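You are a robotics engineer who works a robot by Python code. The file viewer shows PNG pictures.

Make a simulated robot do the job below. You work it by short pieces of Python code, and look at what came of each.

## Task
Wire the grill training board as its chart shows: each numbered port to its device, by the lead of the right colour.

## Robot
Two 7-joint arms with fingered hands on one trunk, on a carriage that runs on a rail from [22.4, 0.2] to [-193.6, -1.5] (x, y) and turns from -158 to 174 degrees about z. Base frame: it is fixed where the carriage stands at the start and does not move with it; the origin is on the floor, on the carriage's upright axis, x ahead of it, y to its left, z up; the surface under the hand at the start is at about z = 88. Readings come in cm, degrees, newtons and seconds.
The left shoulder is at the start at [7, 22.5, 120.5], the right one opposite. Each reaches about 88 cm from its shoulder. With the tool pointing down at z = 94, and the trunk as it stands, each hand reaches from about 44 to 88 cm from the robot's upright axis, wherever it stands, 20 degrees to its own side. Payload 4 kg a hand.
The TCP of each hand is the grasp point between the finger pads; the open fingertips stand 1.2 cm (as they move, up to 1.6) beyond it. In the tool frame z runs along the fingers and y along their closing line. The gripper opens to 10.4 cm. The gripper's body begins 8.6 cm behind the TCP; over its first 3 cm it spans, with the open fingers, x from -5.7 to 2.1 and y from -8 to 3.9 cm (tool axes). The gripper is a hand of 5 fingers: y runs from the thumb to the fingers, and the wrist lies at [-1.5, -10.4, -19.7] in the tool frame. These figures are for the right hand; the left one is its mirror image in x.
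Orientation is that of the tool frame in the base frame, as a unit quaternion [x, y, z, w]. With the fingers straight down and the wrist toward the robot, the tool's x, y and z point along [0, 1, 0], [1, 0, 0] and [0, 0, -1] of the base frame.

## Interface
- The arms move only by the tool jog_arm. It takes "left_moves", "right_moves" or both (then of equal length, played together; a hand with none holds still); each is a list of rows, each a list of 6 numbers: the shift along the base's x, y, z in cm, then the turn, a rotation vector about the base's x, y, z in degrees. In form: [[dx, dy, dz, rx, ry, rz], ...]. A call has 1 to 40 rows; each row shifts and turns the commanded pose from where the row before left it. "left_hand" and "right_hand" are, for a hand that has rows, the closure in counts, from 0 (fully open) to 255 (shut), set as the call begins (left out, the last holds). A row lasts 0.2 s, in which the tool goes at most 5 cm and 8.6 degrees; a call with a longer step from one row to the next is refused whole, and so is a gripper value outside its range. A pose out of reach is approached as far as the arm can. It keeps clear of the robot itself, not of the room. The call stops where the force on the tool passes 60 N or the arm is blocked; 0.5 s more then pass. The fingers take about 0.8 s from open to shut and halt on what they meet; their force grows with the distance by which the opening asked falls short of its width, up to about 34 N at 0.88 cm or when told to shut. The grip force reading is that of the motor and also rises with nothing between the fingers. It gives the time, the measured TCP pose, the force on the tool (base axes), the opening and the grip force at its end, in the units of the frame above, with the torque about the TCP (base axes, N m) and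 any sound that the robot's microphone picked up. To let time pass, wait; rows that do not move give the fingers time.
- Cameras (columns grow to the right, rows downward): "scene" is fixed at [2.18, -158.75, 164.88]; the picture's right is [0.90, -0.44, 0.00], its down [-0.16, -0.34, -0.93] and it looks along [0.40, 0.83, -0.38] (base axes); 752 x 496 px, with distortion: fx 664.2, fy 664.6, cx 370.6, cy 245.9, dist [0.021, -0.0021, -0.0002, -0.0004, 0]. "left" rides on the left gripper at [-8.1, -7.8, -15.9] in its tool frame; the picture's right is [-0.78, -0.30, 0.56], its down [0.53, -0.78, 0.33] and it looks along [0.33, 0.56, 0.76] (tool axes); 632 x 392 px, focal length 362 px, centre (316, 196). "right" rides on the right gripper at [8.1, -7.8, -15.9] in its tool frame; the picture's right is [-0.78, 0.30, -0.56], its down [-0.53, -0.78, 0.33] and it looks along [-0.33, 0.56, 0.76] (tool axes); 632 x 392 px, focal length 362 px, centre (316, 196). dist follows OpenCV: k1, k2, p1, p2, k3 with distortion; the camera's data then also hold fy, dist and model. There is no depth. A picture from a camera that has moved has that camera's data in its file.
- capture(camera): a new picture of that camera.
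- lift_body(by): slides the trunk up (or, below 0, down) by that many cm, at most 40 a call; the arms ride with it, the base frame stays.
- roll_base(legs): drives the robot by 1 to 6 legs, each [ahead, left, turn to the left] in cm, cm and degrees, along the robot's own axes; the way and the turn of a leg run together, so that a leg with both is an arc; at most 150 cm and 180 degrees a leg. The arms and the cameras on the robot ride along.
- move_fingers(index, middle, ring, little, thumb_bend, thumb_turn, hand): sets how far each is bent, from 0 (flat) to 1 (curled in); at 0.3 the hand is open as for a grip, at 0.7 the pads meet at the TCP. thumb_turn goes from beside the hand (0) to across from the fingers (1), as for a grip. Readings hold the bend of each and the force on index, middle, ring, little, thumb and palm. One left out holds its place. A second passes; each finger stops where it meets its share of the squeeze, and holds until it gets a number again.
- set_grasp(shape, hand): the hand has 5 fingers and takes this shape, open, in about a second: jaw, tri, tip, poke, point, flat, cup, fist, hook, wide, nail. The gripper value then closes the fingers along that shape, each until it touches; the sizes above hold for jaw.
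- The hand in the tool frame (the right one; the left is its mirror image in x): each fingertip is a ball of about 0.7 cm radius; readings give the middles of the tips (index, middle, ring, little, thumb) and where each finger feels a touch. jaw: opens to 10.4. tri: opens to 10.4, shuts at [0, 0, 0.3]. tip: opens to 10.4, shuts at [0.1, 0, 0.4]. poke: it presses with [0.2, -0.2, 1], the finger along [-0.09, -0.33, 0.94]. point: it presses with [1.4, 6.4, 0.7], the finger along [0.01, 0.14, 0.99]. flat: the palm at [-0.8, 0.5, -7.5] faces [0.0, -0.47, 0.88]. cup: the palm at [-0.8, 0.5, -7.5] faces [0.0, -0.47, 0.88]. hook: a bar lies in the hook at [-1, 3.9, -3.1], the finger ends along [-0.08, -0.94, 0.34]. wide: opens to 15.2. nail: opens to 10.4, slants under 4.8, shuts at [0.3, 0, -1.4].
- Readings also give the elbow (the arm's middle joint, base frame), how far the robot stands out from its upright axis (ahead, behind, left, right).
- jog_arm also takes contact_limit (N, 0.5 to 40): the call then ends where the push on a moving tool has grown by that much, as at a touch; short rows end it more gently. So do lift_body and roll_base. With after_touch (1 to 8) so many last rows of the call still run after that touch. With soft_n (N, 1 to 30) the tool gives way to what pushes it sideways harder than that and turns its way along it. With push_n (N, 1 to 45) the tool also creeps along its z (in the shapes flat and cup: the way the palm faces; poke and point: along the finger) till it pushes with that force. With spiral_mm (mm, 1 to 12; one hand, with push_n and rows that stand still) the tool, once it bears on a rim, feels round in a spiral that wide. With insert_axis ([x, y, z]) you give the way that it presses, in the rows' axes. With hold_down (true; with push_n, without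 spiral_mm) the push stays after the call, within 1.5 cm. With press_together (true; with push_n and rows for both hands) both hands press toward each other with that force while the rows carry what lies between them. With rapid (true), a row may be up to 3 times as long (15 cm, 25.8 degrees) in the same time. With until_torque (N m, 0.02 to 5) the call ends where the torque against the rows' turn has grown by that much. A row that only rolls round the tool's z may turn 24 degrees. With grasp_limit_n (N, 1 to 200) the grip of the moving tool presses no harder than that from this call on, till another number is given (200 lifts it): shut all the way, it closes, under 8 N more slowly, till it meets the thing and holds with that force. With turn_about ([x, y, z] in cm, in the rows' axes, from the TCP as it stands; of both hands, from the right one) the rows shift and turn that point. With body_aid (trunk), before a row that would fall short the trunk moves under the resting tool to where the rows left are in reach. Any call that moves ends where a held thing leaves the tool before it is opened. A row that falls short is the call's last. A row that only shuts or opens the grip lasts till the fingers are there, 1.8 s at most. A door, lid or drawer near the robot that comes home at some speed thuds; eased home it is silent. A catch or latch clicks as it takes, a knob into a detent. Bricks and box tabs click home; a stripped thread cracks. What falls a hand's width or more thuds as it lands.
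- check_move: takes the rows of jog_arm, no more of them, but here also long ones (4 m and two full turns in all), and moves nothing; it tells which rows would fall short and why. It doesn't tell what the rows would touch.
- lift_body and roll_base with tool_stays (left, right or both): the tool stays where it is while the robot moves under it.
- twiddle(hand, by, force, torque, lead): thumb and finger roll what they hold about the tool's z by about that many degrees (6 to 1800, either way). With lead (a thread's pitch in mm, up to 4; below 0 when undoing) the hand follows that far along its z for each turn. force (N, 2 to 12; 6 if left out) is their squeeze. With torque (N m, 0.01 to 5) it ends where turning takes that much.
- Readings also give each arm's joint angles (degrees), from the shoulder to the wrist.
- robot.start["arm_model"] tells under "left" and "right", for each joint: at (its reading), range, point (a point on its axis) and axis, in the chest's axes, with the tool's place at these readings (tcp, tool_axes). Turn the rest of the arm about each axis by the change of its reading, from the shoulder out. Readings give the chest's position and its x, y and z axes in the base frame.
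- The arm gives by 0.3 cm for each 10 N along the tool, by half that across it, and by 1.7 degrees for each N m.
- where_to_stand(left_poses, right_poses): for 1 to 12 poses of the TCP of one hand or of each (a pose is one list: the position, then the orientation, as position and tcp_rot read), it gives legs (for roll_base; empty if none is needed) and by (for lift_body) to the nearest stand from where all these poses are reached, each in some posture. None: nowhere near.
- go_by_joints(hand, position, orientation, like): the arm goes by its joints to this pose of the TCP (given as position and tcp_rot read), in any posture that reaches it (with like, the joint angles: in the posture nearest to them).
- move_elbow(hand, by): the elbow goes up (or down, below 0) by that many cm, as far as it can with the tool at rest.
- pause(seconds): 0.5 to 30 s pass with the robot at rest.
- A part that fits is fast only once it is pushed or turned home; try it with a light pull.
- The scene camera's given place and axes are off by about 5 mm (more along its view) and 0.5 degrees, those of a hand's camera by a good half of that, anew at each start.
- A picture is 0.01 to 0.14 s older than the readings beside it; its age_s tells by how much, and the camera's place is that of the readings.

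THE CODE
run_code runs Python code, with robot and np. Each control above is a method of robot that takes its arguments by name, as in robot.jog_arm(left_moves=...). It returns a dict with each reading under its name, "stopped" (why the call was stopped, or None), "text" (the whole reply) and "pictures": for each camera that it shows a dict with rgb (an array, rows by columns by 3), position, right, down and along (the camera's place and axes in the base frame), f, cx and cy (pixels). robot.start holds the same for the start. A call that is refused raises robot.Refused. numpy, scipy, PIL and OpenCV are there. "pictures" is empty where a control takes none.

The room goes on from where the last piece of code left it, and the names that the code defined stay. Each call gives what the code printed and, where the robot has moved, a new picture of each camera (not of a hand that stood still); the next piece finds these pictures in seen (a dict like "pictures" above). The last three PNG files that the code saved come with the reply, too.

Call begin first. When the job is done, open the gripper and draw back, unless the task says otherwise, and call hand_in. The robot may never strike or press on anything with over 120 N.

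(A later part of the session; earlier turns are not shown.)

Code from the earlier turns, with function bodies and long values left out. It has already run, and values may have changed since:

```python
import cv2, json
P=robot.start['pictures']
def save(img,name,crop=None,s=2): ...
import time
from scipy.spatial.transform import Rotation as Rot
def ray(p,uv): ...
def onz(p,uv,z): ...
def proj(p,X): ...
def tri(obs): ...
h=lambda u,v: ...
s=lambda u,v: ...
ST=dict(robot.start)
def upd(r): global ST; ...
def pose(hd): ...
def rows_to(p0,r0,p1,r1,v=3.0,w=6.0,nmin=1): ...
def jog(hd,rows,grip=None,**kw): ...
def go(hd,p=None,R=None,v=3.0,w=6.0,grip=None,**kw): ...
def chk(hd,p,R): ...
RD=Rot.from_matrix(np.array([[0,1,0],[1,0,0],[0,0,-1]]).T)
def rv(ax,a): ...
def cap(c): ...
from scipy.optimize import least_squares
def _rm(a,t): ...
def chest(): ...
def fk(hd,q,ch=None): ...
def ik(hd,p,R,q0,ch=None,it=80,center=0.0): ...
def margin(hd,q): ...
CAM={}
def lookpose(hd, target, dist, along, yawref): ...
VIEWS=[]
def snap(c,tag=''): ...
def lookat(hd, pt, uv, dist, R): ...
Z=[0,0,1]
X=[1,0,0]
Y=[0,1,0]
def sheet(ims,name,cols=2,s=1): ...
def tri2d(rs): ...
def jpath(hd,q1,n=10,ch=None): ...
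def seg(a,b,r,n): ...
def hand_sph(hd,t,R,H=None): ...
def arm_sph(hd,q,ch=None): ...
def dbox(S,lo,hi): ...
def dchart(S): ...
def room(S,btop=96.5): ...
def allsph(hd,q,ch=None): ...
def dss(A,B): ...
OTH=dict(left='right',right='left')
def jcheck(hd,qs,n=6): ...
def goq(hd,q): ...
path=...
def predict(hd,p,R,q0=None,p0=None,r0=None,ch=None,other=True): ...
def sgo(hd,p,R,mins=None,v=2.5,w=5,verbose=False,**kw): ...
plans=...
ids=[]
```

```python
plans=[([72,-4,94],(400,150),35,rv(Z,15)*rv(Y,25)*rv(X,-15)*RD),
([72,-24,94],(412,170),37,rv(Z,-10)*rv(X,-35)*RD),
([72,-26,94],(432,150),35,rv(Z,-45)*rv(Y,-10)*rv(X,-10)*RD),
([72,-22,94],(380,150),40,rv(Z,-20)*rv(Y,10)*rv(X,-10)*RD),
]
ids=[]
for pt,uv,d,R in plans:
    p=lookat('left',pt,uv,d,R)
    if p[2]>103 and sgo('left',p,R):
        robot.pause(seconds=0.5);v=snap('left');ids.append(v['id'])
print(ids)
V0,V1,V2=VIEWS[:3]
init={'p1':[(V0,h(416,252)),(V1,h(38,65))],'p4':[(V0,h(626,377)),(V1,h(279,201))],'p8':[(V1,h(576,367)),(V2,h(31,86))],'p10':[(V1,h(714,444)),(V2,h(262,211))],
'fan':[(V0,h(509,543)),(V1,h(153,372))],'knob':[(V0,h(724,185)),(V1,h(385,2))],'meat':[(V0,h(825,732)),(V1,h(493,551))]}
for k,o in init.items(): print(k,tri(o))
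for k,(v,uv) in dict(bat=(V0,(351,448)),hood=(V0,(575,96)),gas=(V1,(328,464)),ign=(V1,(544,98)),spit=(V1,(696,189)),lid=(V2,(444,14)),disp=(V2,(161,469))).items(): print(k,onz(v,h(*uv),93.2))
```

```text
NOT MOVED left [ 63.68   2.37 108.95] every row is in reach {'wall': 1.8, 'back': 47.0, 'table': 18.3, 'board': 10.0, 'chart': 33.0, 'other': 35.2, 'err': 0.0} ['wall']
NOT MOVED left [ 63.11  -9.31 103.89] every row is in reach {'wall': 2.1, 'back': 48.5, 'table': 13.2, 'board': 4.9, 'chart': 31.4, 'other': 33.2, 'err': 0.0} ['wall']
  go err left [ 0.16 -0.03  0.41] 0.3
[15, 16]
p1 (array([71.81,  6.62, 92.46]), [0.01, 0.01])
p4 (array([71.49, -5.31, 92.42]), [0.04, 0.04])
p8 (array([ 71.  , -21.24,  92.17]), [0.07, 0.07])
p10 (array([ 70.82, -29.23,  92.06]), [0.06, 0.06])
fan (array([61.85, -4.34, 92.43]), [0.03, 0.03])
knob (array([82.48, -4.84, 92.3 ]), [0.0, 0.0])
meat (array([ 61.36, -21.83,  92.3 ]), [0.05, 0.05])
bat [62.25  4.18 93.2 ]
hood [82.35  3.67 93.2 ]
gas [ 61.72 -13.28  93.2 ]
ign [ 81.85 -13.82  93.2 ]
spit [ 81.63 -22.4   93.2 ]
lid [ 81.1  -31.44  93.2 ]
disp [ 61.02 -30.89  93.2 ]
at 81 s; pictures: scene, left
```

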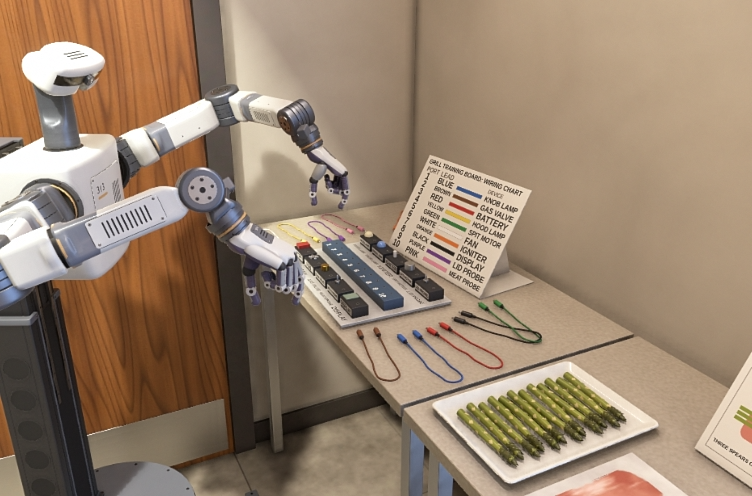

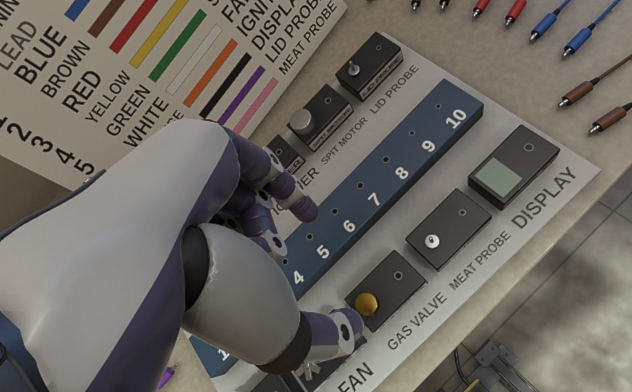

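```python
SOCK={}
for i in range(10): SOCK['p%d'%(i+1)]=np.array([71.81-0.11*i,6.62-3.983*i,92.3])
for k,(v,uv) in dict(bat=(V0,(351,448)),fan=(V0,(509,543)),gas=(V1,(328,464)),meat=(V1,(493,551)),disp=(V2,(161,469)),hood=(V0,(575,96)),knob=(V0,(724,185)),ign=(V1,(544,98)),spit=(V1,(696,189)),lid=(V2,(444,14))).items(): SOCK[k]=onz(v,h(*uv),92.3)
SMALL={'p9','p10','meat','lid'}
def ortho(p,c,half,res,z=None,interp=cv2.INTER_CUBIC):
    # top view: picture up = +x, picture right = -y
    hx,hy=(half,half) if np.isscalar(half) else half
    nx=int(round(hx/res));ny=int(round(hy/res));z=c[2] if z is None else z
    I,J=np.mgrid[-nx:nx+1,-ny:ny+1]
    Xw=np.stack([c[0]-I*res,c[1]-J*res,np.full(I.shape,z)],-1).reshape(-1,3)
    uv=proj(p,Xw).reshape(I.shape+(2,)).astype(np.float32)
    uv[((Xw-p['position'])@p['along']).reshape(I.shape)<1]=-10
    return cv2.remap(p['rgb'],uv[...,0],uv[...,1],interp)
def ringT(small,res,blur):
    n=int(0.62/res);I,J=np.mgrid[-n:n+1,-n:n+1];r=np.hypot(I,J)*res
    a,b=(0.2,0.32) if small else (0.3,0.42)
    T=np.where(r<a,0.2,np.where(r<b,1.0,0.5)).astype(np.float32)
    return cv2.GaussianBlur(T,(0,0),blur/res)
HM={'right':np.array([(312,215),(350,160),(405,120),(460,122),(632,225),(632,392),(330,392),(268,350),(268,305),(335,300),(345,260),(345,230)]),
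'left':np.array([(322,215),(290,160),(225,112),(170,116),(0,225),(0,392),(302,392),(368,350),(368,303),(300,300),(292,260),(292,230)])}
def findsock(p,k,half=1.3,res=0.02):
    c=SOCK[k];uv=proj(p,c)
    if (c-p['position'])@p['along']<3 or not(10<uv[0]<622 and 10<uv[1]<382):return None
    if cv2.pointPolygonTest(HM[p['cam']].astype(np.float32),(float(uv[0]),float(uv[1])),True)>-7:return None
    o=ortho(p,c,half,res);g=o[...,0].astype(np.float32)
    d=np.linalg.norm(c-p['position']);best=None
    for T in (ringT(k in SMALL,res,0.7*d/362),):
        m=cv2.matchTemplate(g,T,cv2.TM_CCOEFF_NORMED);_,sc,_,(j,i)=cv2.minMaxLoc(m)
    n=m.shape[0]//2;Xw=c+[-(i-n)*res,-(j-n)*res,0]
    return proj(p,Xw),sc,Xw,o
P['right']['cam']='right';P['left']['cam']='left'
OBS=[];tiles=[]
for v in VIEWS:
    row=[]
    for k in SOCK:
        f=findsock(v,k)
        t=np.zeros((60,60,3),np.uint8)
        if f:
            o=f[3].copy();dx=(SOCK[k]-f[2])/0.02+65;cv2.circle(o,(int(dx[1]),int(dx[0])),3,(0,255,0) if f[1]>0.6 else (255,0,0),-1);t=cv2.resize(o,(60,60),interpolation=cv2.INTER_AREA)
            if f[1]>0.6: OBS.append((v['id'],k,f[0],f[1]))
        row.append(t)
    tiles.append(np.hstack(row))
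save(np.vstack(tiles),'a.png',None,1);print(len(OBS))
```

```text
200
at 81 s; pictures: a.png
```

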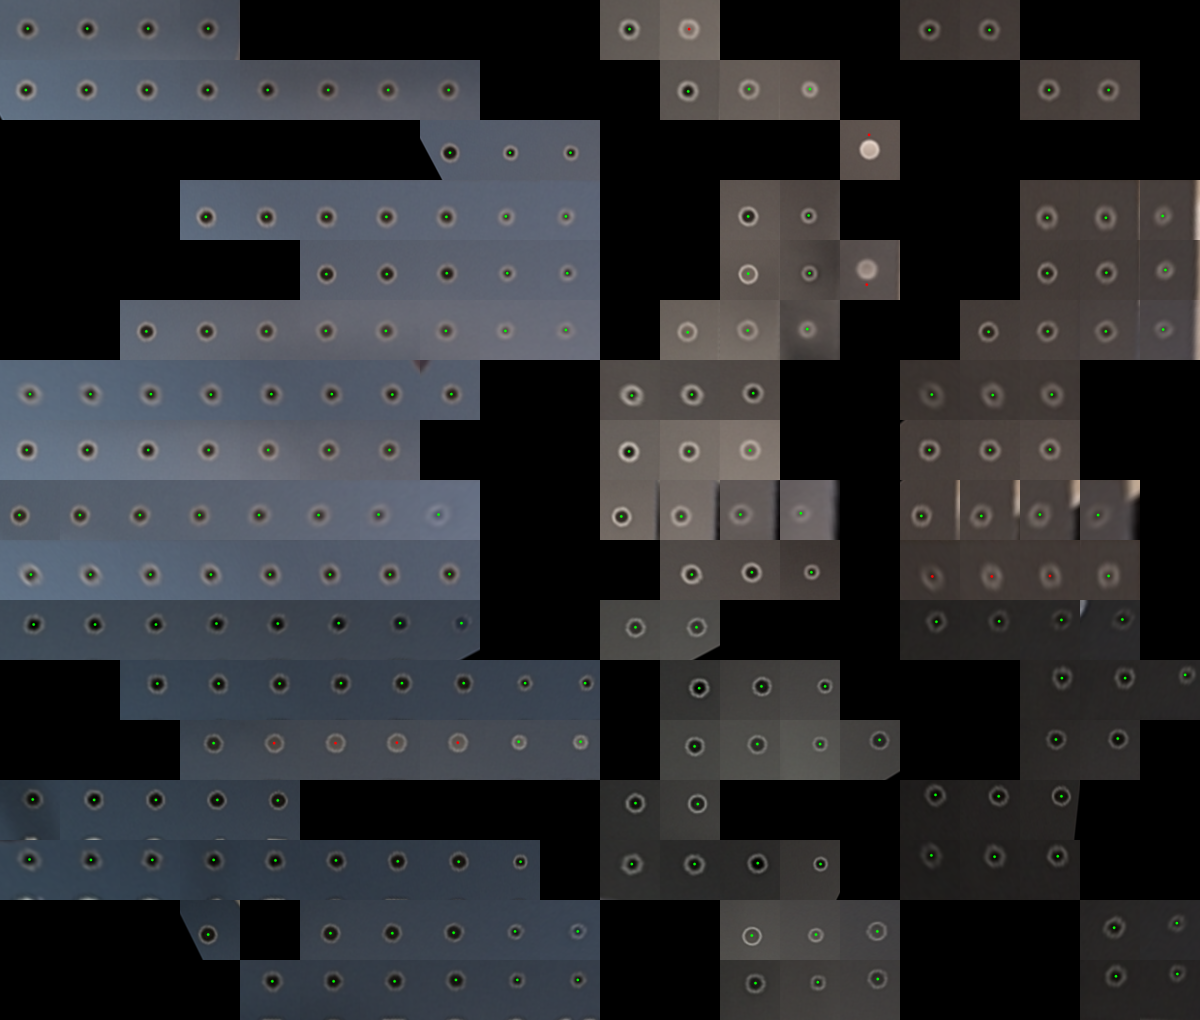

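```python
def corr(p,c6):
    q=dict(p);A=np.stack([p['right'],p['down'],p['along']],1)
    U,_,Vt=np.linalg.svd(A);A=U@Vt
    q['position']=np.array(p['position'])+A@c6[:3]
    B=A@Rot.from_rotvec(c6[3:6],degrees=True).as_matrix()
    q['right'],q['down'],q['along']=B.T;return q
KS=list(SOCK);vids=sorted({o[0] for o in OBS})
byv={i:[o for o in OBS if o[0]==i] for i in vids}
def unpack(x):
    return dict(right=x[:6],left=x[6:12]),{k:np.r_[x[15+2*i:17+2*i],x[12] if k[0]=='p' else x[13]] for i,k in enumerate(KS)},x[55:].reshape(-1,6),x[14]
def resid(x,raw=False):
    C,S,N,df=unpack(x);r=[]
    for n,i in enumerate(vids):
        p=corr(VIEWS[i],C[VIEWS[i]['cam']]+N[n]);p['f']=p['f']+df
        r.append((np.atleast_2d(proj(p,np.array([S[o[1]] for o in byv[i]])))-np.array([o[2] for o in byv[i]])).ravel()/0.2)
    if raw: return r
    return np.r_[np.concatenate(r),(N/[.07,.07,.07,.1,.1,.1]).ravel(),x[:12]/([.3]*3+[.3]*3+[.3]*3+[.3]*3),df/0.05]
x0=np.r_[np.zeros(12),92.3,92.3,0,np.array([SOCK[k][:2] for k in KS]).ravel(),np.zeros(6*len(vids))]
sol=least_squares(resid,x0,loss='soft_l1')
C,S_,N,df=unpack(sol.x);cov=np.linalg.inv(sol.jac.T@sol.jac);sd=np.sqrt(np.diag(cov))
print(C,sd[:17],df);print(N);print([round(float(np.sqrt(np.mean(r**2))*0.2),2) for r in resid(sol.x,True)])
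for k in KS: print(k,S_[k])
```

```text
{'right': array([-0.18, -0.14,  0.22, -0.14,  0.19, -0.04]), 'left': array([-0.08,  0.29,  0.61, -0.33,  0.31,  0.13])} [0.07 0.07 0.09 0.07 0.07 0.08 0.09 0.08 0.09 0.08 0.08 0.08 0.09 0.09 0.05 0.07 0.08] 0.0007343019347475146
[[-0.01  0.04 -0.04 -0.06 -0.01  0.04]
 [ 0.04  0.02 -0.02  0.    0.01 -0.03]
 [-0.   -0.05  0.02  0.03  0.02  0.01]
 [ 0.05 -0.05  0.02  0.01  0.07 -0.  ]
 [-0.06 -0.01  0.05 -0.01 -0.08  0.03]
 [-0.02  0.01 -0.12  0.02 -0.01 -0.02]
 [-0.01  0.02  0.01  0.    0.05 -0.02]
 [ 0.    0.    0.06 -0.01 -0.05  0.01]
 [ 0.01 -0.04  0.09 -0.    0.07 -0.01]
 [-0.01  0.04 -0.12 -0.02 -0.03 -0.01]
 [ 0.03 -0.02 -0.05  0.02  0.07 -0.02]
 [-0.07  0.15 -0.03 -0.04  0.01  0.01]
 [ 0.02 -0.   -0.    0.01  0.02  0.02]
 [-0.11 -0.01  0.11 -0.08 -0.11 -0.02]
 [ 0.08  0.01  0.05  0.   -0.   -0.03]
 [-0.02 -0.09  0.05  0.04 -0.04  0.05]
 [ 0.02  0.02 -0.11  0.02  0.04  0.02]]
[0.06, 0.06, 0.04, 0.07, 0.07, 0.08, 0.07, 0.09, 0.05, 0.05, 0.05, 0.11, 0.05, 0.08, 0.07, 0.09, 0.08]
p1 [71.83  6.82 91.93]
p2 [71.72  2.82 91.93]
p3 [71.61 -1.18 91.93]
p4 [71.5  -5.18 91.93]
p5 [71.4  -9.18 91.93]
p6 [ 71.3  -13.18  91.93]
p7 [ 71.18 -17.19  91.93]
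p8 [ 71.08 -21.19  91.93]
p9 [ 70.98 -25.19  91.93]
p10 [ 70.87 -29.19  91.93]
bat [62.05  4.58 91.94]
fan [61.81 -4.22 91.94]
gas [ 61.58 -13.03  91.94]
meat [ 61.34 -21.84  91.94]
disp [ 61.11 -30.66  91.94]
hood [82.75  4.02 91.94]
knob [82.52 -4.77 91.94]
ign [ 82.29 -13.58  91.94]
spit [ 82.06 -22.38  91.94]
lid [ 81.83 -31.15  91.94]
at 81 s; pictures: none, as the robot has not moved
```

```python
SOCK=S_;CAL=dict(C)
def cv(p):
    if p.get('cal') or p.get('cam') not in CAL: return p
    q=corr(p,CAL[p['cam']]);q['cal']=True;return q
VN={i:N[n] for n,i in enumerate(vids)}
def cvv(i):
    p=VIEWS[i];q=corr(p,CAL[p['cam']]+VN.get(i,0));q['cal']=True;return q
def grid(o,c,half,res,step=1.0,lab=2):
    hx,hy=(half,half) if np.isscalar(half) else half
    o=o.copy();nx=o.shape[0]//2;ny=o.shape[1]//2
    for x in np.arange(np.ceil((c[0]-hx)/step)*step,c[0]+hx,step):
        i=int(round(nx-(x-c[0])/res));cv2.line(o,(0,i),(8,i),(255,255,0),1)
        if abs(x/lab-round(x/lab))<1e-6: cv2.putText(o,'%g'%x,(10,i+4),0,0.4,(255,255,0),1)
        for y in np.arange(np.ceil((c[1]-hy)/step)*step,c[1]+hy,step):
            j=int(round(ny-(y-c[1])/res));cv2.circle(o,(j,i),0,(0,255,255),-1)
    for y in np.arange(np.ceil((c[1]-hy)/step)*step,c[1]+hy,step):
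        j=int(round(ny-(y-c[1])/res));cv2.line(o,(j,0),(j,8),(255,255,0),1)
        if abs(y/lab-round(y/lab))<1e-6: cv2.putText(o,'%g'%y,(j-10,22),0,0.4,(255,255,0),1)
    return o
def gain(o,g=None):
    g=g or 190/np.percentile(o[o.sum(-1)>0],90);return np.clip(o*g,0,255).astype(np.uint8)
def og(p,c,half,res,**k): return grid(gain(ortho(p,c,half,res)),c,half,res,**k)
c=[61,-39,88.6]
sheet([og(cvv(2),c,6,0.02),og(cvv(16),c,6,0.02),og(cvv(0),[73,17,88.6],6,0.02),og(cvv(10),[73,17,88.6],6,0.02)],'a.png')
print(tri([(cvv(2),h(187,641)),(cvv(16),(599,170))]),tri([(cvv(2),h(533,38)),(cvv(16),(357,-5))]))
```

```text
(array([ 55.34, -33.78,  88.67]), [0.06, 0.06]) (array([ 83.92, -33.96,  95.05]), [2.48, 2.48])
at 81 s; pictures: a.png
```

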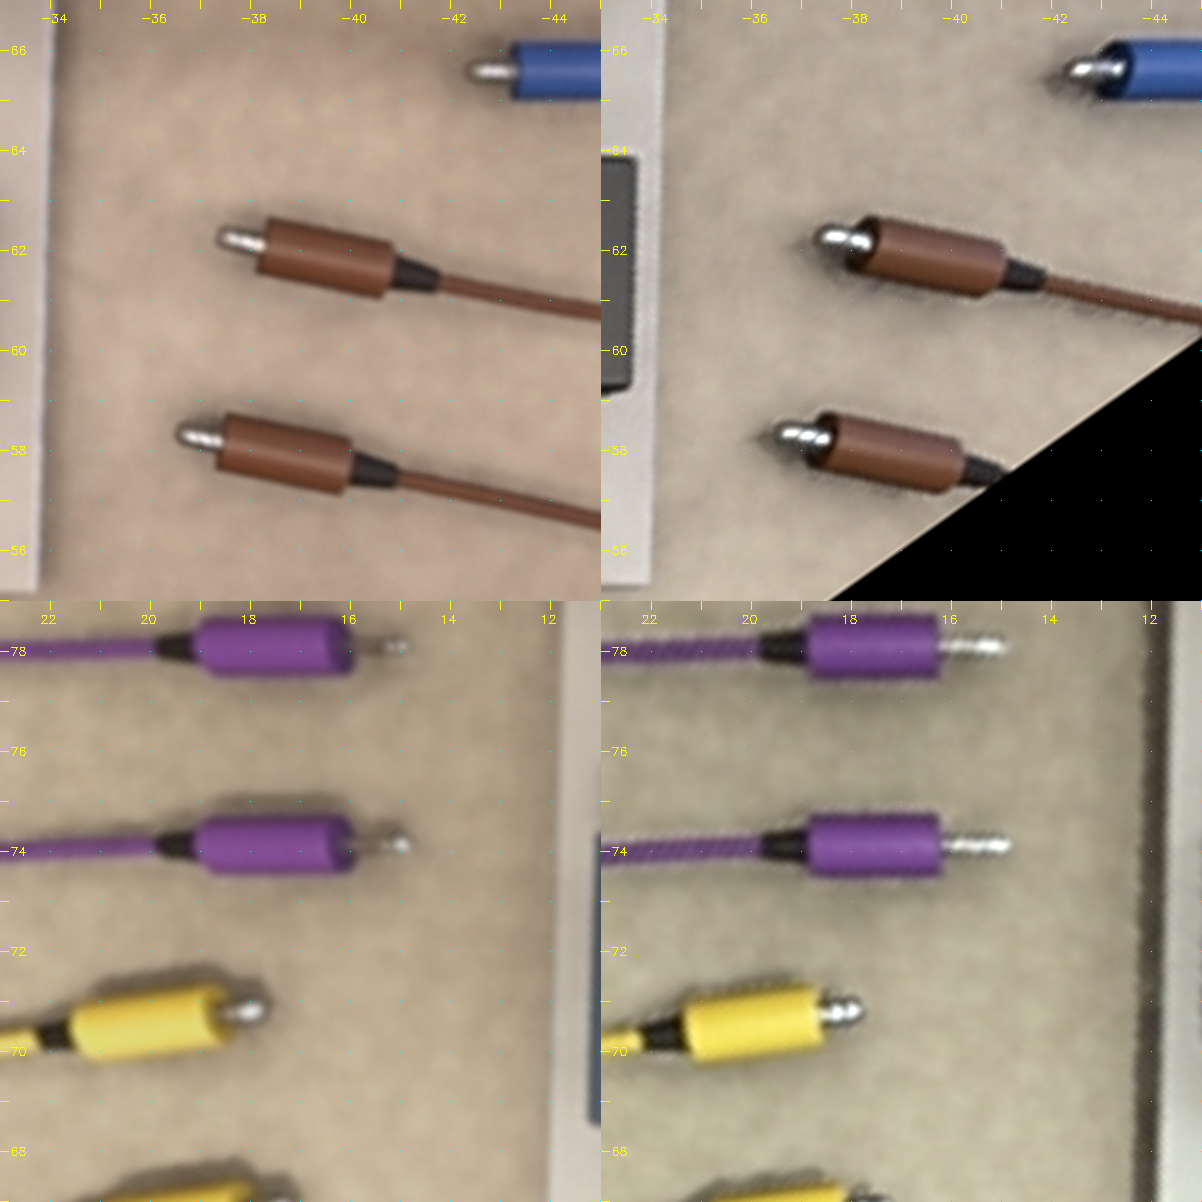

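```python
RL=rv(Z,-20)*RD
pl=np.array([60,-3,122.]);print(sgo('left',pl,RL,verbose=True))
p,R=pose('left');camp=p+R.apply(CAM['left'][0]);print(camp)
for uv in ((470,150),(520,200)):
    d=np.array([(uv[0]-316)/362.3,(uv[1]-196)/362.3,1]);d/=np.linalg.norm(d);d=R.apply(CAM['left'][1]@d);print(d,camp+d*30)
print(ST['right_position'],ST['right_joint angles'])
```

```text
[ 127.58   51.79 -101.13  105.27   85.57  -82.49   58.6 ] {'wall': 5.0, 'back': 49.3, 'table': 23.4, 'board': 15.1, 'chart': 37.8, 'other': 40.0, 'err': 0.0}
[128.3, 51.6, -101.9, 104.4, 86.5, -81.8, 58.0]
True
[ 50.3   -7.96 138.11]
[ 0.43 -0.23 -0.87] [ 63.19 -14.84 111.91]
[ 0.28 -0.2  -0.94] [ 58.64 -14.04 109.94]
[31.6, -61.92, 114.01] [114.0, 75.9, -95.5, 100.7, -96.8, 72.8, -154.1]
at 83 s; pictures: scene, left
```

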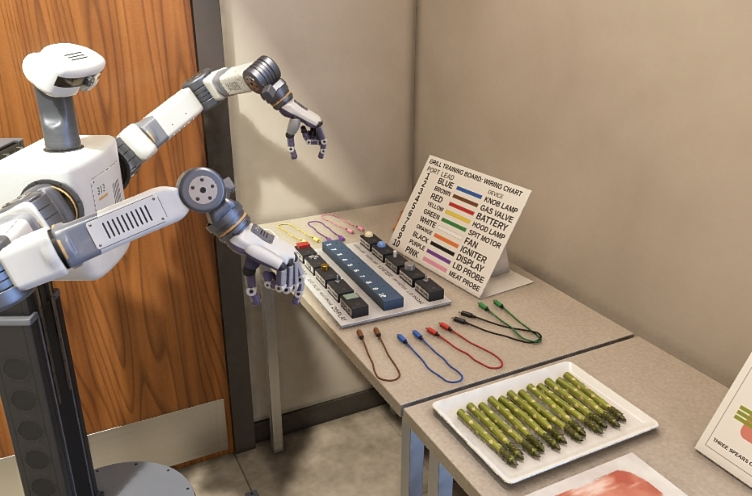

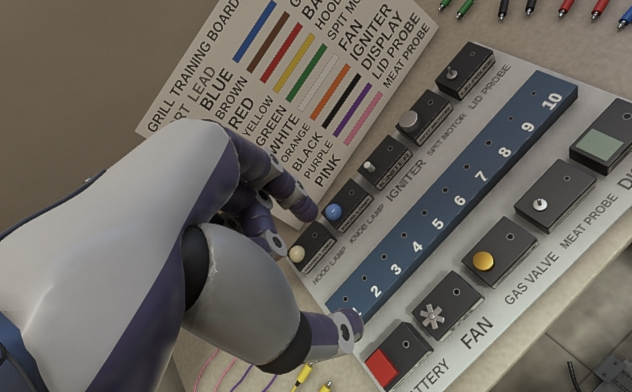

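```python
def campose(hd,t,R):
    A=R.as_matrix()@CAM[hd][1]
    return dict(position=t+R.apply(CAM[hd][0]),right=A[:,0],down=A[:,1],along=A[:,2],f=362.3,cx=316.,cy=196.,cam=hd)
rng=np.random.default_rng(0)
def viewplan(hd,pt,vdir,dist=26,N=1500,K=40,mins=None,wdir=1.0,zmin=101,extra=None):
    # candidate tool poses that show pt in the free part of the picture, looking along about vdir
    vdir=np.array(vdir,float);vdir/=np.linalg.norm(vdir);pt=np.array(pt,float)
    p0,R0_=pose(hd);cands=[]
    mn=dict(wall=4,back=4,table=3,board=3,chart=3.5,other=3);mn.update(mins or {})
    O=allsph(OTH[hd],ST[OTH[hd]+'_joint angles'])
    for i in range(N):
        u,v=rng.uniform(70,250),rng.uniform(60,300)
        if rng.random()<0.25: u,v=rng.uniform(200,400),rng.uniform(45,80)
        if hd=='left':u=632-u
        d=np.array([(u-316)/362.3,(v-196)/362.3,1]);d/=np.linalg.norm(d);dt=CAM[hd][1]@d
        vd=vdir+rng.normal(size=3)*0.15;vd/=np.linalg.norm(vd)
        a0=R0_.apply(dt);ax=np.cross(a0,vd)
        R=rv(vd,rng.normal()*45)*rv(ax,np.degrees(np.arctan2(np.linalg.norm(ax),a0@vd)))*R0_
        dd=dist*rng.uniform(0.95,1.25)
        p=pt-vd*dd-R.apply(CAM[hd][0])
        H=np.vstack([hand_sph(hd,p,R.as_matrix()),[np.r_[p,3.5]]])
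        if p[2]<zmin: continue
        r=room(H);r['other']=dss(H,O)
        if any(r[k]<mn[k] for k in mn):continue
        if extra is not None and dss(H,extra)<2:continue
        cost=np.degrees((R*R0_.inv()).magnitude())*0.25+wdir*np.degrees(np.arccos(min(1,vd@vdir)))+(dd-dist)*1.5
        cands.append((cost,p,R))
    cands.sort(key=lambda c:c[0])
    for cost,p,R in cands[:K]:
        q,m=predict(hd,p,R)
        if m['err']<0.2 and all(m[k]>=mn[k] for k in mn) and margin(hd,q)>5 and chk(hd,p,R).startswith('every'):
            return p,R
    return None
def view(hd,pt,vdir,dist=26,**k):
    pr=viewplan(hd,pt,vdir,dist,**k)
    if pr is None: print('no view pose',hd,vdir);return None
    go(hd,*pr,v=3,w=6);upd(robot.pause(seconds=0.5))
    return cv(snap(hd))
print(sgo('left',[60,2,122],rv(Z,-10)*rv(X,-30)*RD,verbose=True))
RI=rv(X,40)*RD
print(sgo('right',[62,-28,110],rv(Z,-10)*RI,verbose=True))
jog('right',[[0]*6],218);print(ST['right_fingertips'],ST['right_grip_width'])
```

```text
[125.48  73.48 -98.24 112.98  91.02 -67.17  68.84] {'wall': -4.7, 'back': 51.3, 'table': 31.3, 'board': 23.0, 'chart': 42.6, 'other': 46.6, 'err': 0.0}
NOT MOVED left [ 60.   2. 122.] every row is in reach {'wall': -4.7, 'back': 51.3, 'table': 31.3, 'board': 23.0, 'chart': 42.6, 'other': 46.6, 'err': 0.0} ['wall']
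False
[  92.76   26.98  -88.15   73.29  -77.02   42.37 -140.27] {'wall': 69.5, 'back': 51.6, 'table': 19.3, 'board': 11.0, 'chart': 36.0, 'other': 19.7, 'err': 0.0}
  go err right [-0.03  0.39  0.27] 0.2
[92.6, 26.6, -87.2, 73.2, -77.9, 43.1, -139.5]
True
[[0.12, 1.18, 0.41], [-0.96, -0.37, -4.68], [-2.44, -0.73, -5.66], [-3.66, -0.92, -6.24], [0.03, -1.26, 0.34]] 1.27
at 89 s; pictures: scene, right
```

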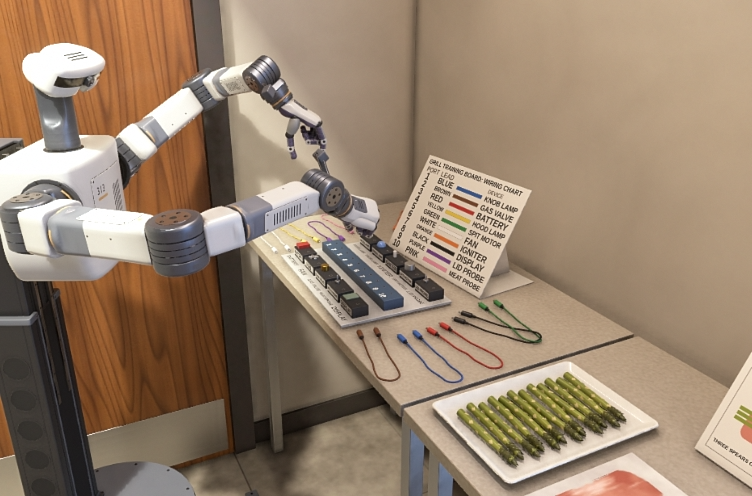

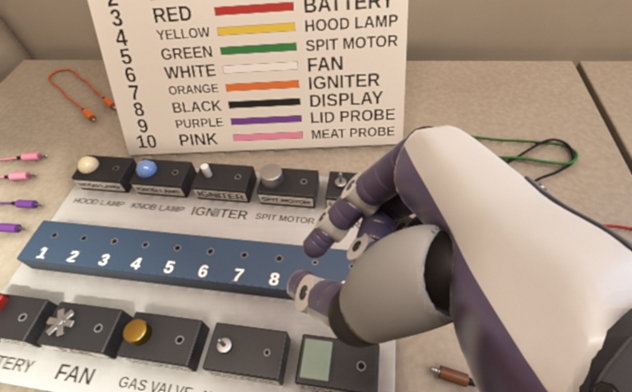

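```python
def selfmotion(hd,q0=None,ch=None,n=40,step=4):
    q0=np.array(ST[hd+'_joint angles'] if q0 is None else q0,float)
    t,R,_,_=fk(hd,q0,ch);R=Rot.from_matrix(R);out={}
    for sg in (1,-1):
        q=q0.copy();prev=None;L=[]
        for i in range(n):
            _,_,pts,axs=fk(hd,q,ch);J=np.vstack([np.cross(axs,t-pts).T,20*axs.T]);nv=np.linalg.svd(J)[2][-1]
            if prev is None:
                e0=fk(hd,q+nv,ch)[2][3][2]-pts[3][2];nv=nv*np.sign(e0)*sg
            elif nv@prev<0:nv=-nv
            prev=nv;q,e=ik(hd,t,R,q+nv*step,ch,it=8)
            if e>0.1 or margin(hd,q)<3:break
            L.append(q.copy())
        out[sg]=L
    return out
sm=selfmotion('left',step=8)
for q in sm[-1][::2]: print(q,fk('left',q)[2][3],round(room(allsph('left',q))['wall'],1))
```

```text
[123.95  52.02 -96.11 104.4   84.56 -84.77  57.78] [ 44.11  32.08 132.85] 5.1
[115.2   52.06 -84.7  104.4   80.49 -90.41  57.03] [ 45.46  31.45 130.2 ] 5.5
[106.56  51.02 -73.36 104.4   76.26 -96.08  55.87] [ 46.65  30.46 127.54] 6.3
[  98.3    48.84  -62.23  104.4    71.62 -101.91   54.16] [ 47.72  29.07 124.81] 7.5
[  90.71   45.47  -51.51  104.4    66.3  -108.     51.74] [ 48.61  27.21 122.02] 9.1
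at 89 s; pictures: none, as the robot has not moved
```

```python
def mkch(x,hdg,z): return np.array([x,0.,z]),rv(Z,hdg).as_matrix()
def Rins(hd,beta,yaw):
    sg=1 if hd=='right' else -1
    return rv(Z,sg*yaw)*rv(X,sg*beta)*RD
SEED=dict(A=np.array([80,30,-70,75,-90,50,-130.]),B=np.array([80,30,-70,75,90,-50,50.]))
def bestq(hd,p,R,ch,fam='B'):
    q,e=ik(hd,np.array(p,float),R,SEED[fam],ch,it=40)
    if e>0.1:return None
    sm=selfmotion(hd,q,ch,n=8,step=15);best=None
    for qq in [q]+sm[1]+sm[-1]:
        A,t,Rt=arm_sph(hd,qq,ch);r=room(A,98);s_=min(margin(hd,qq)/3,r['wall'],r['board'],r['table'],r['chart'],(qq[1]+8)/2,10)
        if best is None or s_>best[0]:best=(s_,qq)
    return best
t0=time.time()
for st in ((0,-25,120),(0,-20,135),(10,-20,135),(10,-15,144),(10,-30,130),(18,-25,140)):
    ch=mkch(*st);print(st)
    for hd in('left','right'):
        out=[]
        for k in ('bat','disp','p1','p10','hood','lid'):
            o=[]
            for yaw in (-20,10,40):
                b=bestq(hd,SOCK[k]+[0,0,2],Rins(hd,28,yaw),ch);o.append('  x' if b is None else '%3d'%b[0])
            out.append(k+''.join(o))
        print('  ',hd,' | '.join(out))
print(time.time()-t0)
```

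```text
(0, -25, 120)
   left bat  3  0  5 | disp  5  4  4 | p1  4  5  6 | p10  4  4  4 | hood  4  4  x | lid  x  x  x
   right bat -2 -1  x | disp  7  8  x | p1  x  x  x | p10  4  x  x | hood  x  x  x | lid  x  x  x
(0, -20, 135)
   left bat  5  4  5 | disp  3  4  4 | p1  4  5  6 | p10  0  3  x | hood  4  4  x | lid  x  x  x
   right bat -1  0  x | disp  7  8  x | p1  x  x  x | p10  4  x  x | hood  x  x  x | lid  x  x  x
(10, -20, 135)
   left bat  4  0  2 | disp  4  4  4 | p1  4  3  6 | p10  4  4  4 | hood  4  4  5 | lid  x  x  x
   right bat  3  4  3 | disp  7  8  9 | p1 -2 -2  x | p10  4  7  x | hood  x  x  x | lid  5  x  x
(10, -15, 144)
   left bat  5  4  5 | disp -1  3  4 | p1  4  5  6 | p10 -3  1  x | hood  4  4  x | lid  x  x  x
   right bat  5  4  3 | disp  7  8  9 | p1 -2 -2  x | p10  4  7  x | hood  x  x  x | lid  x  x  x
(10, -30, 130)
   left bat  0 -5 -5 | disp  5  4  4 | p1 -1 -4  0 | p10  4  4  4 | hood  4  4  5 | lid  4  4  4
   right bat -1  0 -2 | disp  7  8  9 | p1  x  x  x | p10  4  7  x | hood  x  x  x | lid  x  x  x
(18, -25, 140)
   left bat  1 -1 -4 | disp  4  4  4 | p1  1 -1  0 | p10  4  4  4 | hood  4  4  5 | lid  4  4  4
   right bat  4  4  4 | disp  7  8  9 | p1 -2  0  x | p10  4  7  6 | hood  x  x  x | lid  5  x  x
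7.665376663208008
at 89 s; pictures: none, as the robot has not moved
```

```python
def basestate():
    cp,cR=chest();return np.array([cp[0],np.degrees(np.arctan2(cR[1,0],cR[0,0])),cp[2]])
def base_predict(states,stay):
    s0=basestate();q={hd:np.array(ST[hd+'_joint angles'],float) for hd in OTH}
    tp={hd:fk(hd,q[hd],mkch(*s0))[:2] for hd in OTH};m={}
    for s1 in states:
        n=int(max(2,np.max(np.abs(np.array(s1)-s0))/4+1))
        for a in np.linspace(0,1,n+1)[1:]:
            ch=mkch(*(s0+(np.array(s1)-s0)*a));S={}
            for hd in OTH:
                e=0
                if stay in(hd,'both'): q[hd],e=ik(hd,tp[hd][0],Rot.from_matrix(tp[hd][1]),q[hd],ch,it=15)
                S[hd]=allsph(hd,q[hd],ch)
                for k,v in room(S[hd]).items(): m[k]=round(float(min(v,m.get(k,1e9))),1)
                m['err']=round(float(max(e,m.get('err',0))),1)
            m['other']=round(float(min(dss(S['left'],S['right']),m.get('other',1e9))),1)
        s0=np.array(s1,float)
    return q,m
def base_to(x=None,hdg=None,z=None,stay='both',order='zxh',mins=None,dry=False):
    s=basestate();states=[];tg=dict(x=x,h=hdg,z=z);ix=dict(x=0,h=1,z=2);order=[c for c in order if tg[c] is not None and abs(tg[c]-s[ix[c]])>0.7]
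    for c in order: s=s.copy();s[ix[c]]=tg[c];states.append(s)
    if not states:return True
    q,m=base_predict(states,stay)
    mn=dict(wall=3,back=3,table=2,board=2,chart=2.5,other=2);mn.update(mins or {})
    bad=[k for k in mn if m[k]<mn[k]]+(['err'] if m['err']>0.3 else [])
    if dry or bad: print('base',('NOT MOVED',bad) if bad else 'dry',m,q);return not bad
    kw=dict(tool_stays=stay) if stay else {}
    for c in order:
        s=basestate();d=float(tg[c]-s[ix[c]])
        if c=='z': r=robot.lift_body(by=d,**kw)
        elif c=='h': r=robot.roll_base(legs=[[0,0,d]],**kw)
        else:
            a=np.radians(s[1]-0.45);r=robot.roll_base(legs=[[d*np.cos(a),-d*np.sin(a),0]],**kw)
        upd(r)
        if r['stopped']:return False
    return True
print(base_to(12,-18,134,dry=True,order='zhx'))
print(base_to(6,-22,134,dry=True,order='zhx'))
print(base_to(None,None,134,dry=True,order='zhx'))
```

```text
base dry {'wall': 3.3, 'back': 51.5, 'table': 19.7, 'board': 11.4, 'chart': 36.1, 'err': 0.0, 'other': 19.3} {'left': array([ 119.05,   44.79, -105.63,  129.86,   72.08,  -75.92,   86.41]), 'right': array([  83.58,   56.5 ,  -98.5 ,  108.3 , -106.12,   25.98, -115.37])}
True
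base dry {'wall': 3.3, 'back': 51.5, 'table': 19.7, 'board': 11.4, 'chart': 36.1, 'err': 0.0, 'other': 19.3} {'left': array([ 118.08,   51.11, -107.74,  123.  ,   71.27,  -73.49,   77.46]), 'right': array([  83.02,   41.47,  -96.05,   91.53,  -93.06,   27.18, -128.77])}
True
base dry {'wall': 3.8, 'back': 51.5, 'table': 19.7, 'board': 11.4, 'chart': 36.1, 'err': 0.0, 'other': 19.3} {'left': array([ 117.23,   55.86, -109.22,  115.01,   71.43,  -70.81,   68.75]), 'right': array([  80.31,   25.83,  -90.3 ,   71.19,  -81.37,   31.96, -145.14])}
True
at 89 s; pictures: none, as the robot has not moved
```

```python
print(base_to(None,None,134));print(basestate(),ST['left_joint angles'],ST['left_elbow'],ST['right_joint angles'])
sm=selfmotion('left',step=8)
for q in sm[-1][::2]: print(q,fk('left',q)[2][3],round(room(allsph('left',q))['wall'],1))
```

```text
True
[  0.1  -25.77 133.93] [117.4, 55.8, -109.5, 115.1, 71.5, -70.8, 68.9] [44.82, 33.55, 142.85] [80.6, 25.8, -91.0, 71.1, -80.7, 31.6, -145.4]
[ 112.8    56.57 -103.81  115.1    70.17  -73.47   67.93] [ 45.11  33.6  141.38] 3.8
[103.45  57.29 -92.37 115.1   67.52 -78.54  65.9 ] [ 45.72  33.55 138.52] 3.8
[ 94.07  56.99 -80.93 115.1   64.76 -83.46  63.7 ] [ 46.21  33.22 135.68] 4.0
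[ 84.87  55.65 -69.58 115.1   61.73 -88.44  61.18] [ 46.57  32.57 132.77] 4.4
[ 76.09  53.15 -58.46 115.1   58.21 -93.64  58.18] [ 46.8   31.54 129.72] 5.2
[ 68.06  49.38 -47.79 115.1   53.96 -99.15  54.45] [ 46.86  30.02 126.49] 6.5
[  61.15   44.27  -37.88  115.1    48.74 -104.89   49.76] [ 46.68  27.9  123.15] 8.4
[  55.66   38.01  -29.02  115.1    42.38 -110.55   43.93] [ 46.2   25.15 119.93] 11.0
at 91 s; pictures: scene
```

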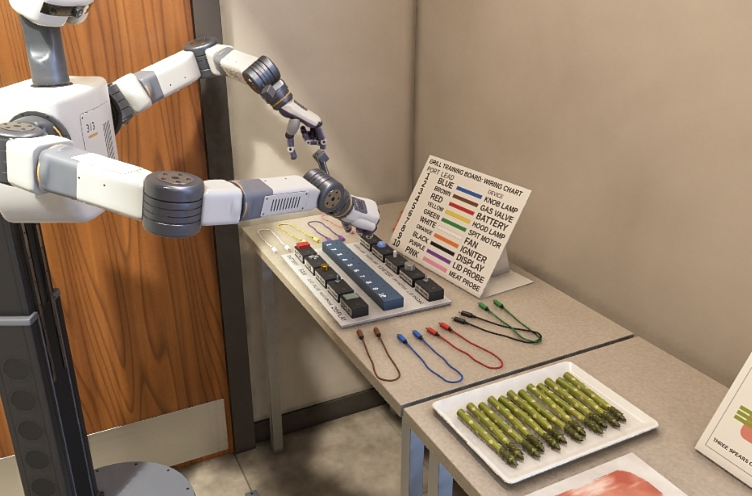

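```python
upd(robot.move_elbow(hand='left',by=-20));print(ST['left_joint angles'],ST['left_elbow'])
print(sgo('left',[64,-4,112],Rins('left',30,10),verbose=True))
pr,Rr=pose('right');HV=[]
for vd in ([0.2,-0.8,-0.55],[0.5,-0.8,-0.2],[-0.1,-0.9,-0.3]):
    v=view('left',pr+Rr.apply([0,0,-2]),vd,24)
    if v: HV.append(v);print(ST['left_joint angles'],v['position'])
sheet([v['rgb'] for v in HV],'a.png',cols=1,s=1.5)
```

```text
[61.5, 44.5, -38.4, 115.1, 48.7, -104.6, 49.8] [46.84, 27.97, 123.14]
[ 33.67  49.4  -25.26 110.6   48.89 -69.7   60.8 ] {'wall': 2.6, 'back': 47.7, 'table': 21.3, 'board': 13.0, 'chart': 34.5, 'other': 18.9, 'err': 0.0}
NOT MOVED left [ 64.  -4. 112.] every row is in reach {'wall': 2.6, 'back': 47.7, 'table': 21.3, 'board': 13.0, 'chart': 34.5, 'other': 18.9, 'err': 0.0} ['wall']
False
[52.2, 33.0, -39.2, 84.0, 63.1, -59.8, 2.1] [ 57.55 -10.04 125.47]
[37.6, 33.7, -39.3, 95.6, 51.9, -43.6, 4.4] [ 50.34 -10.38 117.29]
[57.4, 21.5, -37.8, 47.9, 96.1, -65.5, -45.8] [ 63.89  -7.82 119.09]
at 100 s; pictures: scene, left, a.png
```

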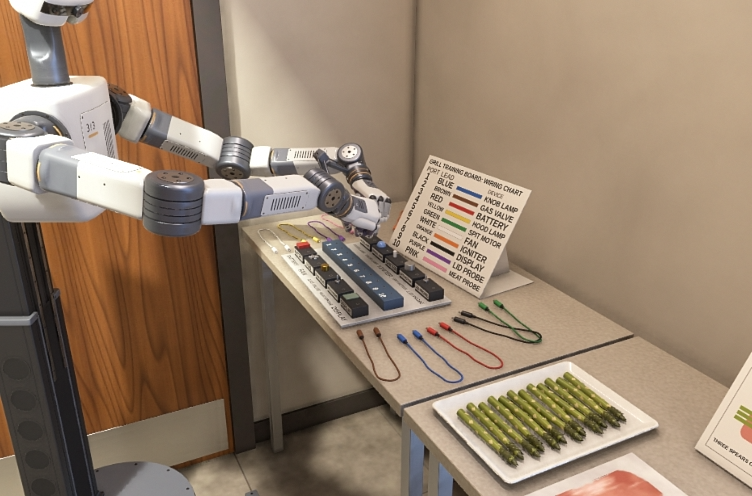

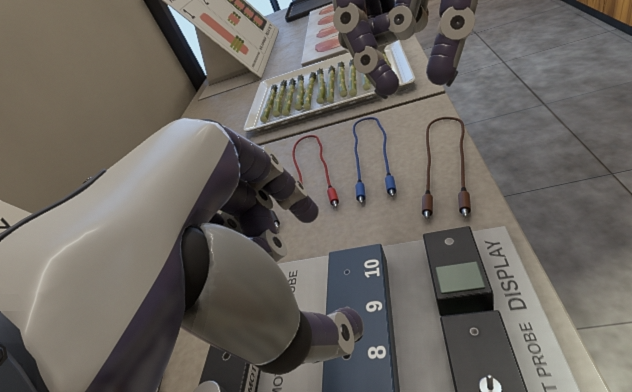

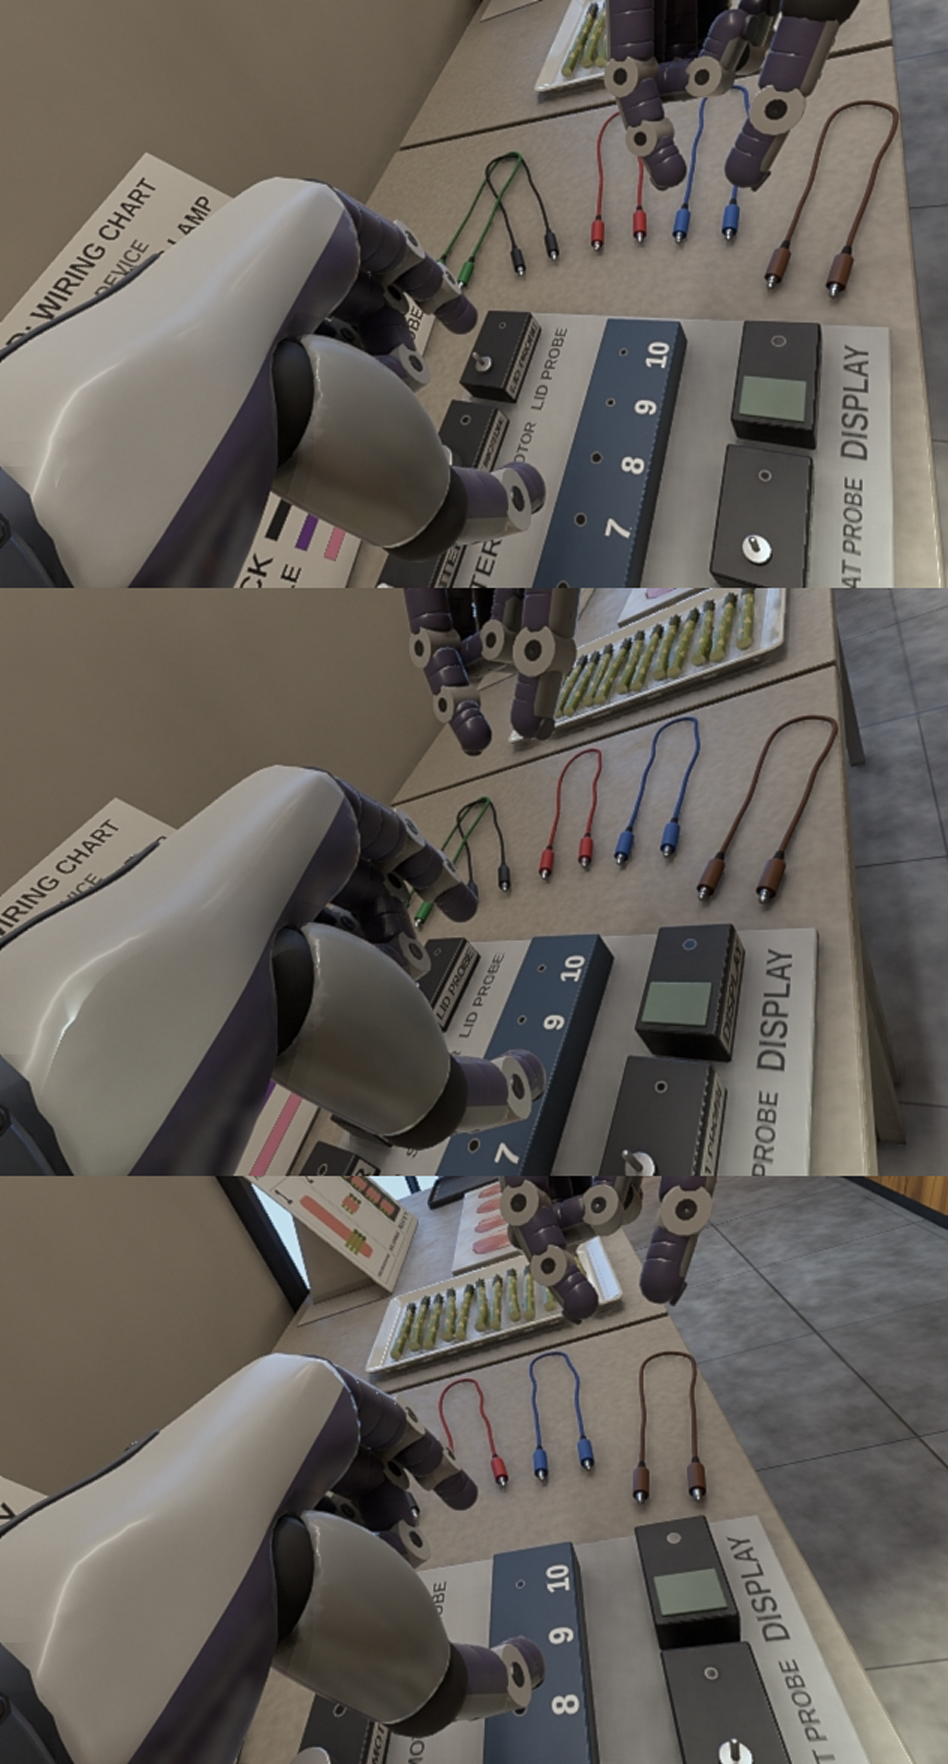

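```python
def toolof(v,hd):
    return np.array(v['st'][hd+'_position']),Rot.from_quat(v['st'][hd+'_tcp_rot'])
def intool(v,hd):
    t,R=toolof(v,hd);q=dict(v);Ri=R.inv()
    q['position']=Ri.apply(v['position']-t)
    for k in('right','down','along'):q[k]=Ri.apply(v[k])
    return q
HT=[intool(v,'right') for v in HV]
pts=dict(iPIP=[(620,76),(419,649),(518,1204)],iDIP=[(641,139),(446,706),(548,1270)],mDIP=[(703,76),(494,640),(598,1206)],tIP=[(776,110),(533,651),(686,1210)],itip=[(668,170),(474,737),(579,1301)],ttip=[(745,168),(529,717),(659,1284)])
for k,L in pts.items(): print(k,tri([(HT[i],((u+.5)/1.5-.5,(v-588*i+.5)/1.5-.5)) for i,(u,v) in enumerate(L)]))
print(ST['right_fingertips'],ST['right_grip_width'])
print([v['st']['right_position'] for v in HV],[v['st']['right_tcp_rot'] for v in HV])
sc=cap('scene');sc['cam']='scene'
v=snap('right');save(v['rgb'],'a.png',(250,100,500,390),4)
save(HV[2]['rgb'],'b.png',(320,0,500,110),6)
```

```text
iPIP (array([ 1.14,  3.34, -3.23]), [0.04, 0.04, 0.04])
iDIP (array([ 0.6 ,  2.63, -0.79]), [0.05, 0.08, 0.05])
mDIP (array([-0.49,  0.67, -3.03]), [0.06, 0.05, 0.05])
tIP (array([ 0.84, -2.3 , -1.54]), [0.07, 0.05, 0.05])
itip (array([0.06, 1.69, 0.51]), [0.05, 0.01, 0.05])
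ttip (array([-0.02, -1.2 ,  0.43]), [0.09, 0.11, 0.08])
[[0.1, 1.38, 0.42], [-0.96, -0.37, -4.68], [-2.44, -0.73, -5.66], [-3.66, -0.92, -6.24], [-0.01, -1.5, 0.28]] 1.26
[[61.88, -27.67, 110.31], [61.88, -27.68, 110.31], [61.89, -27.69, 110.3]] [[0.721, 0.603, 0.263, -0.22], [0.721, 0.603, 0.263, -0.22], [0.721, 0.603, 0.263, -0.22]]
at 100 s; pictures: a.png, b.png
```

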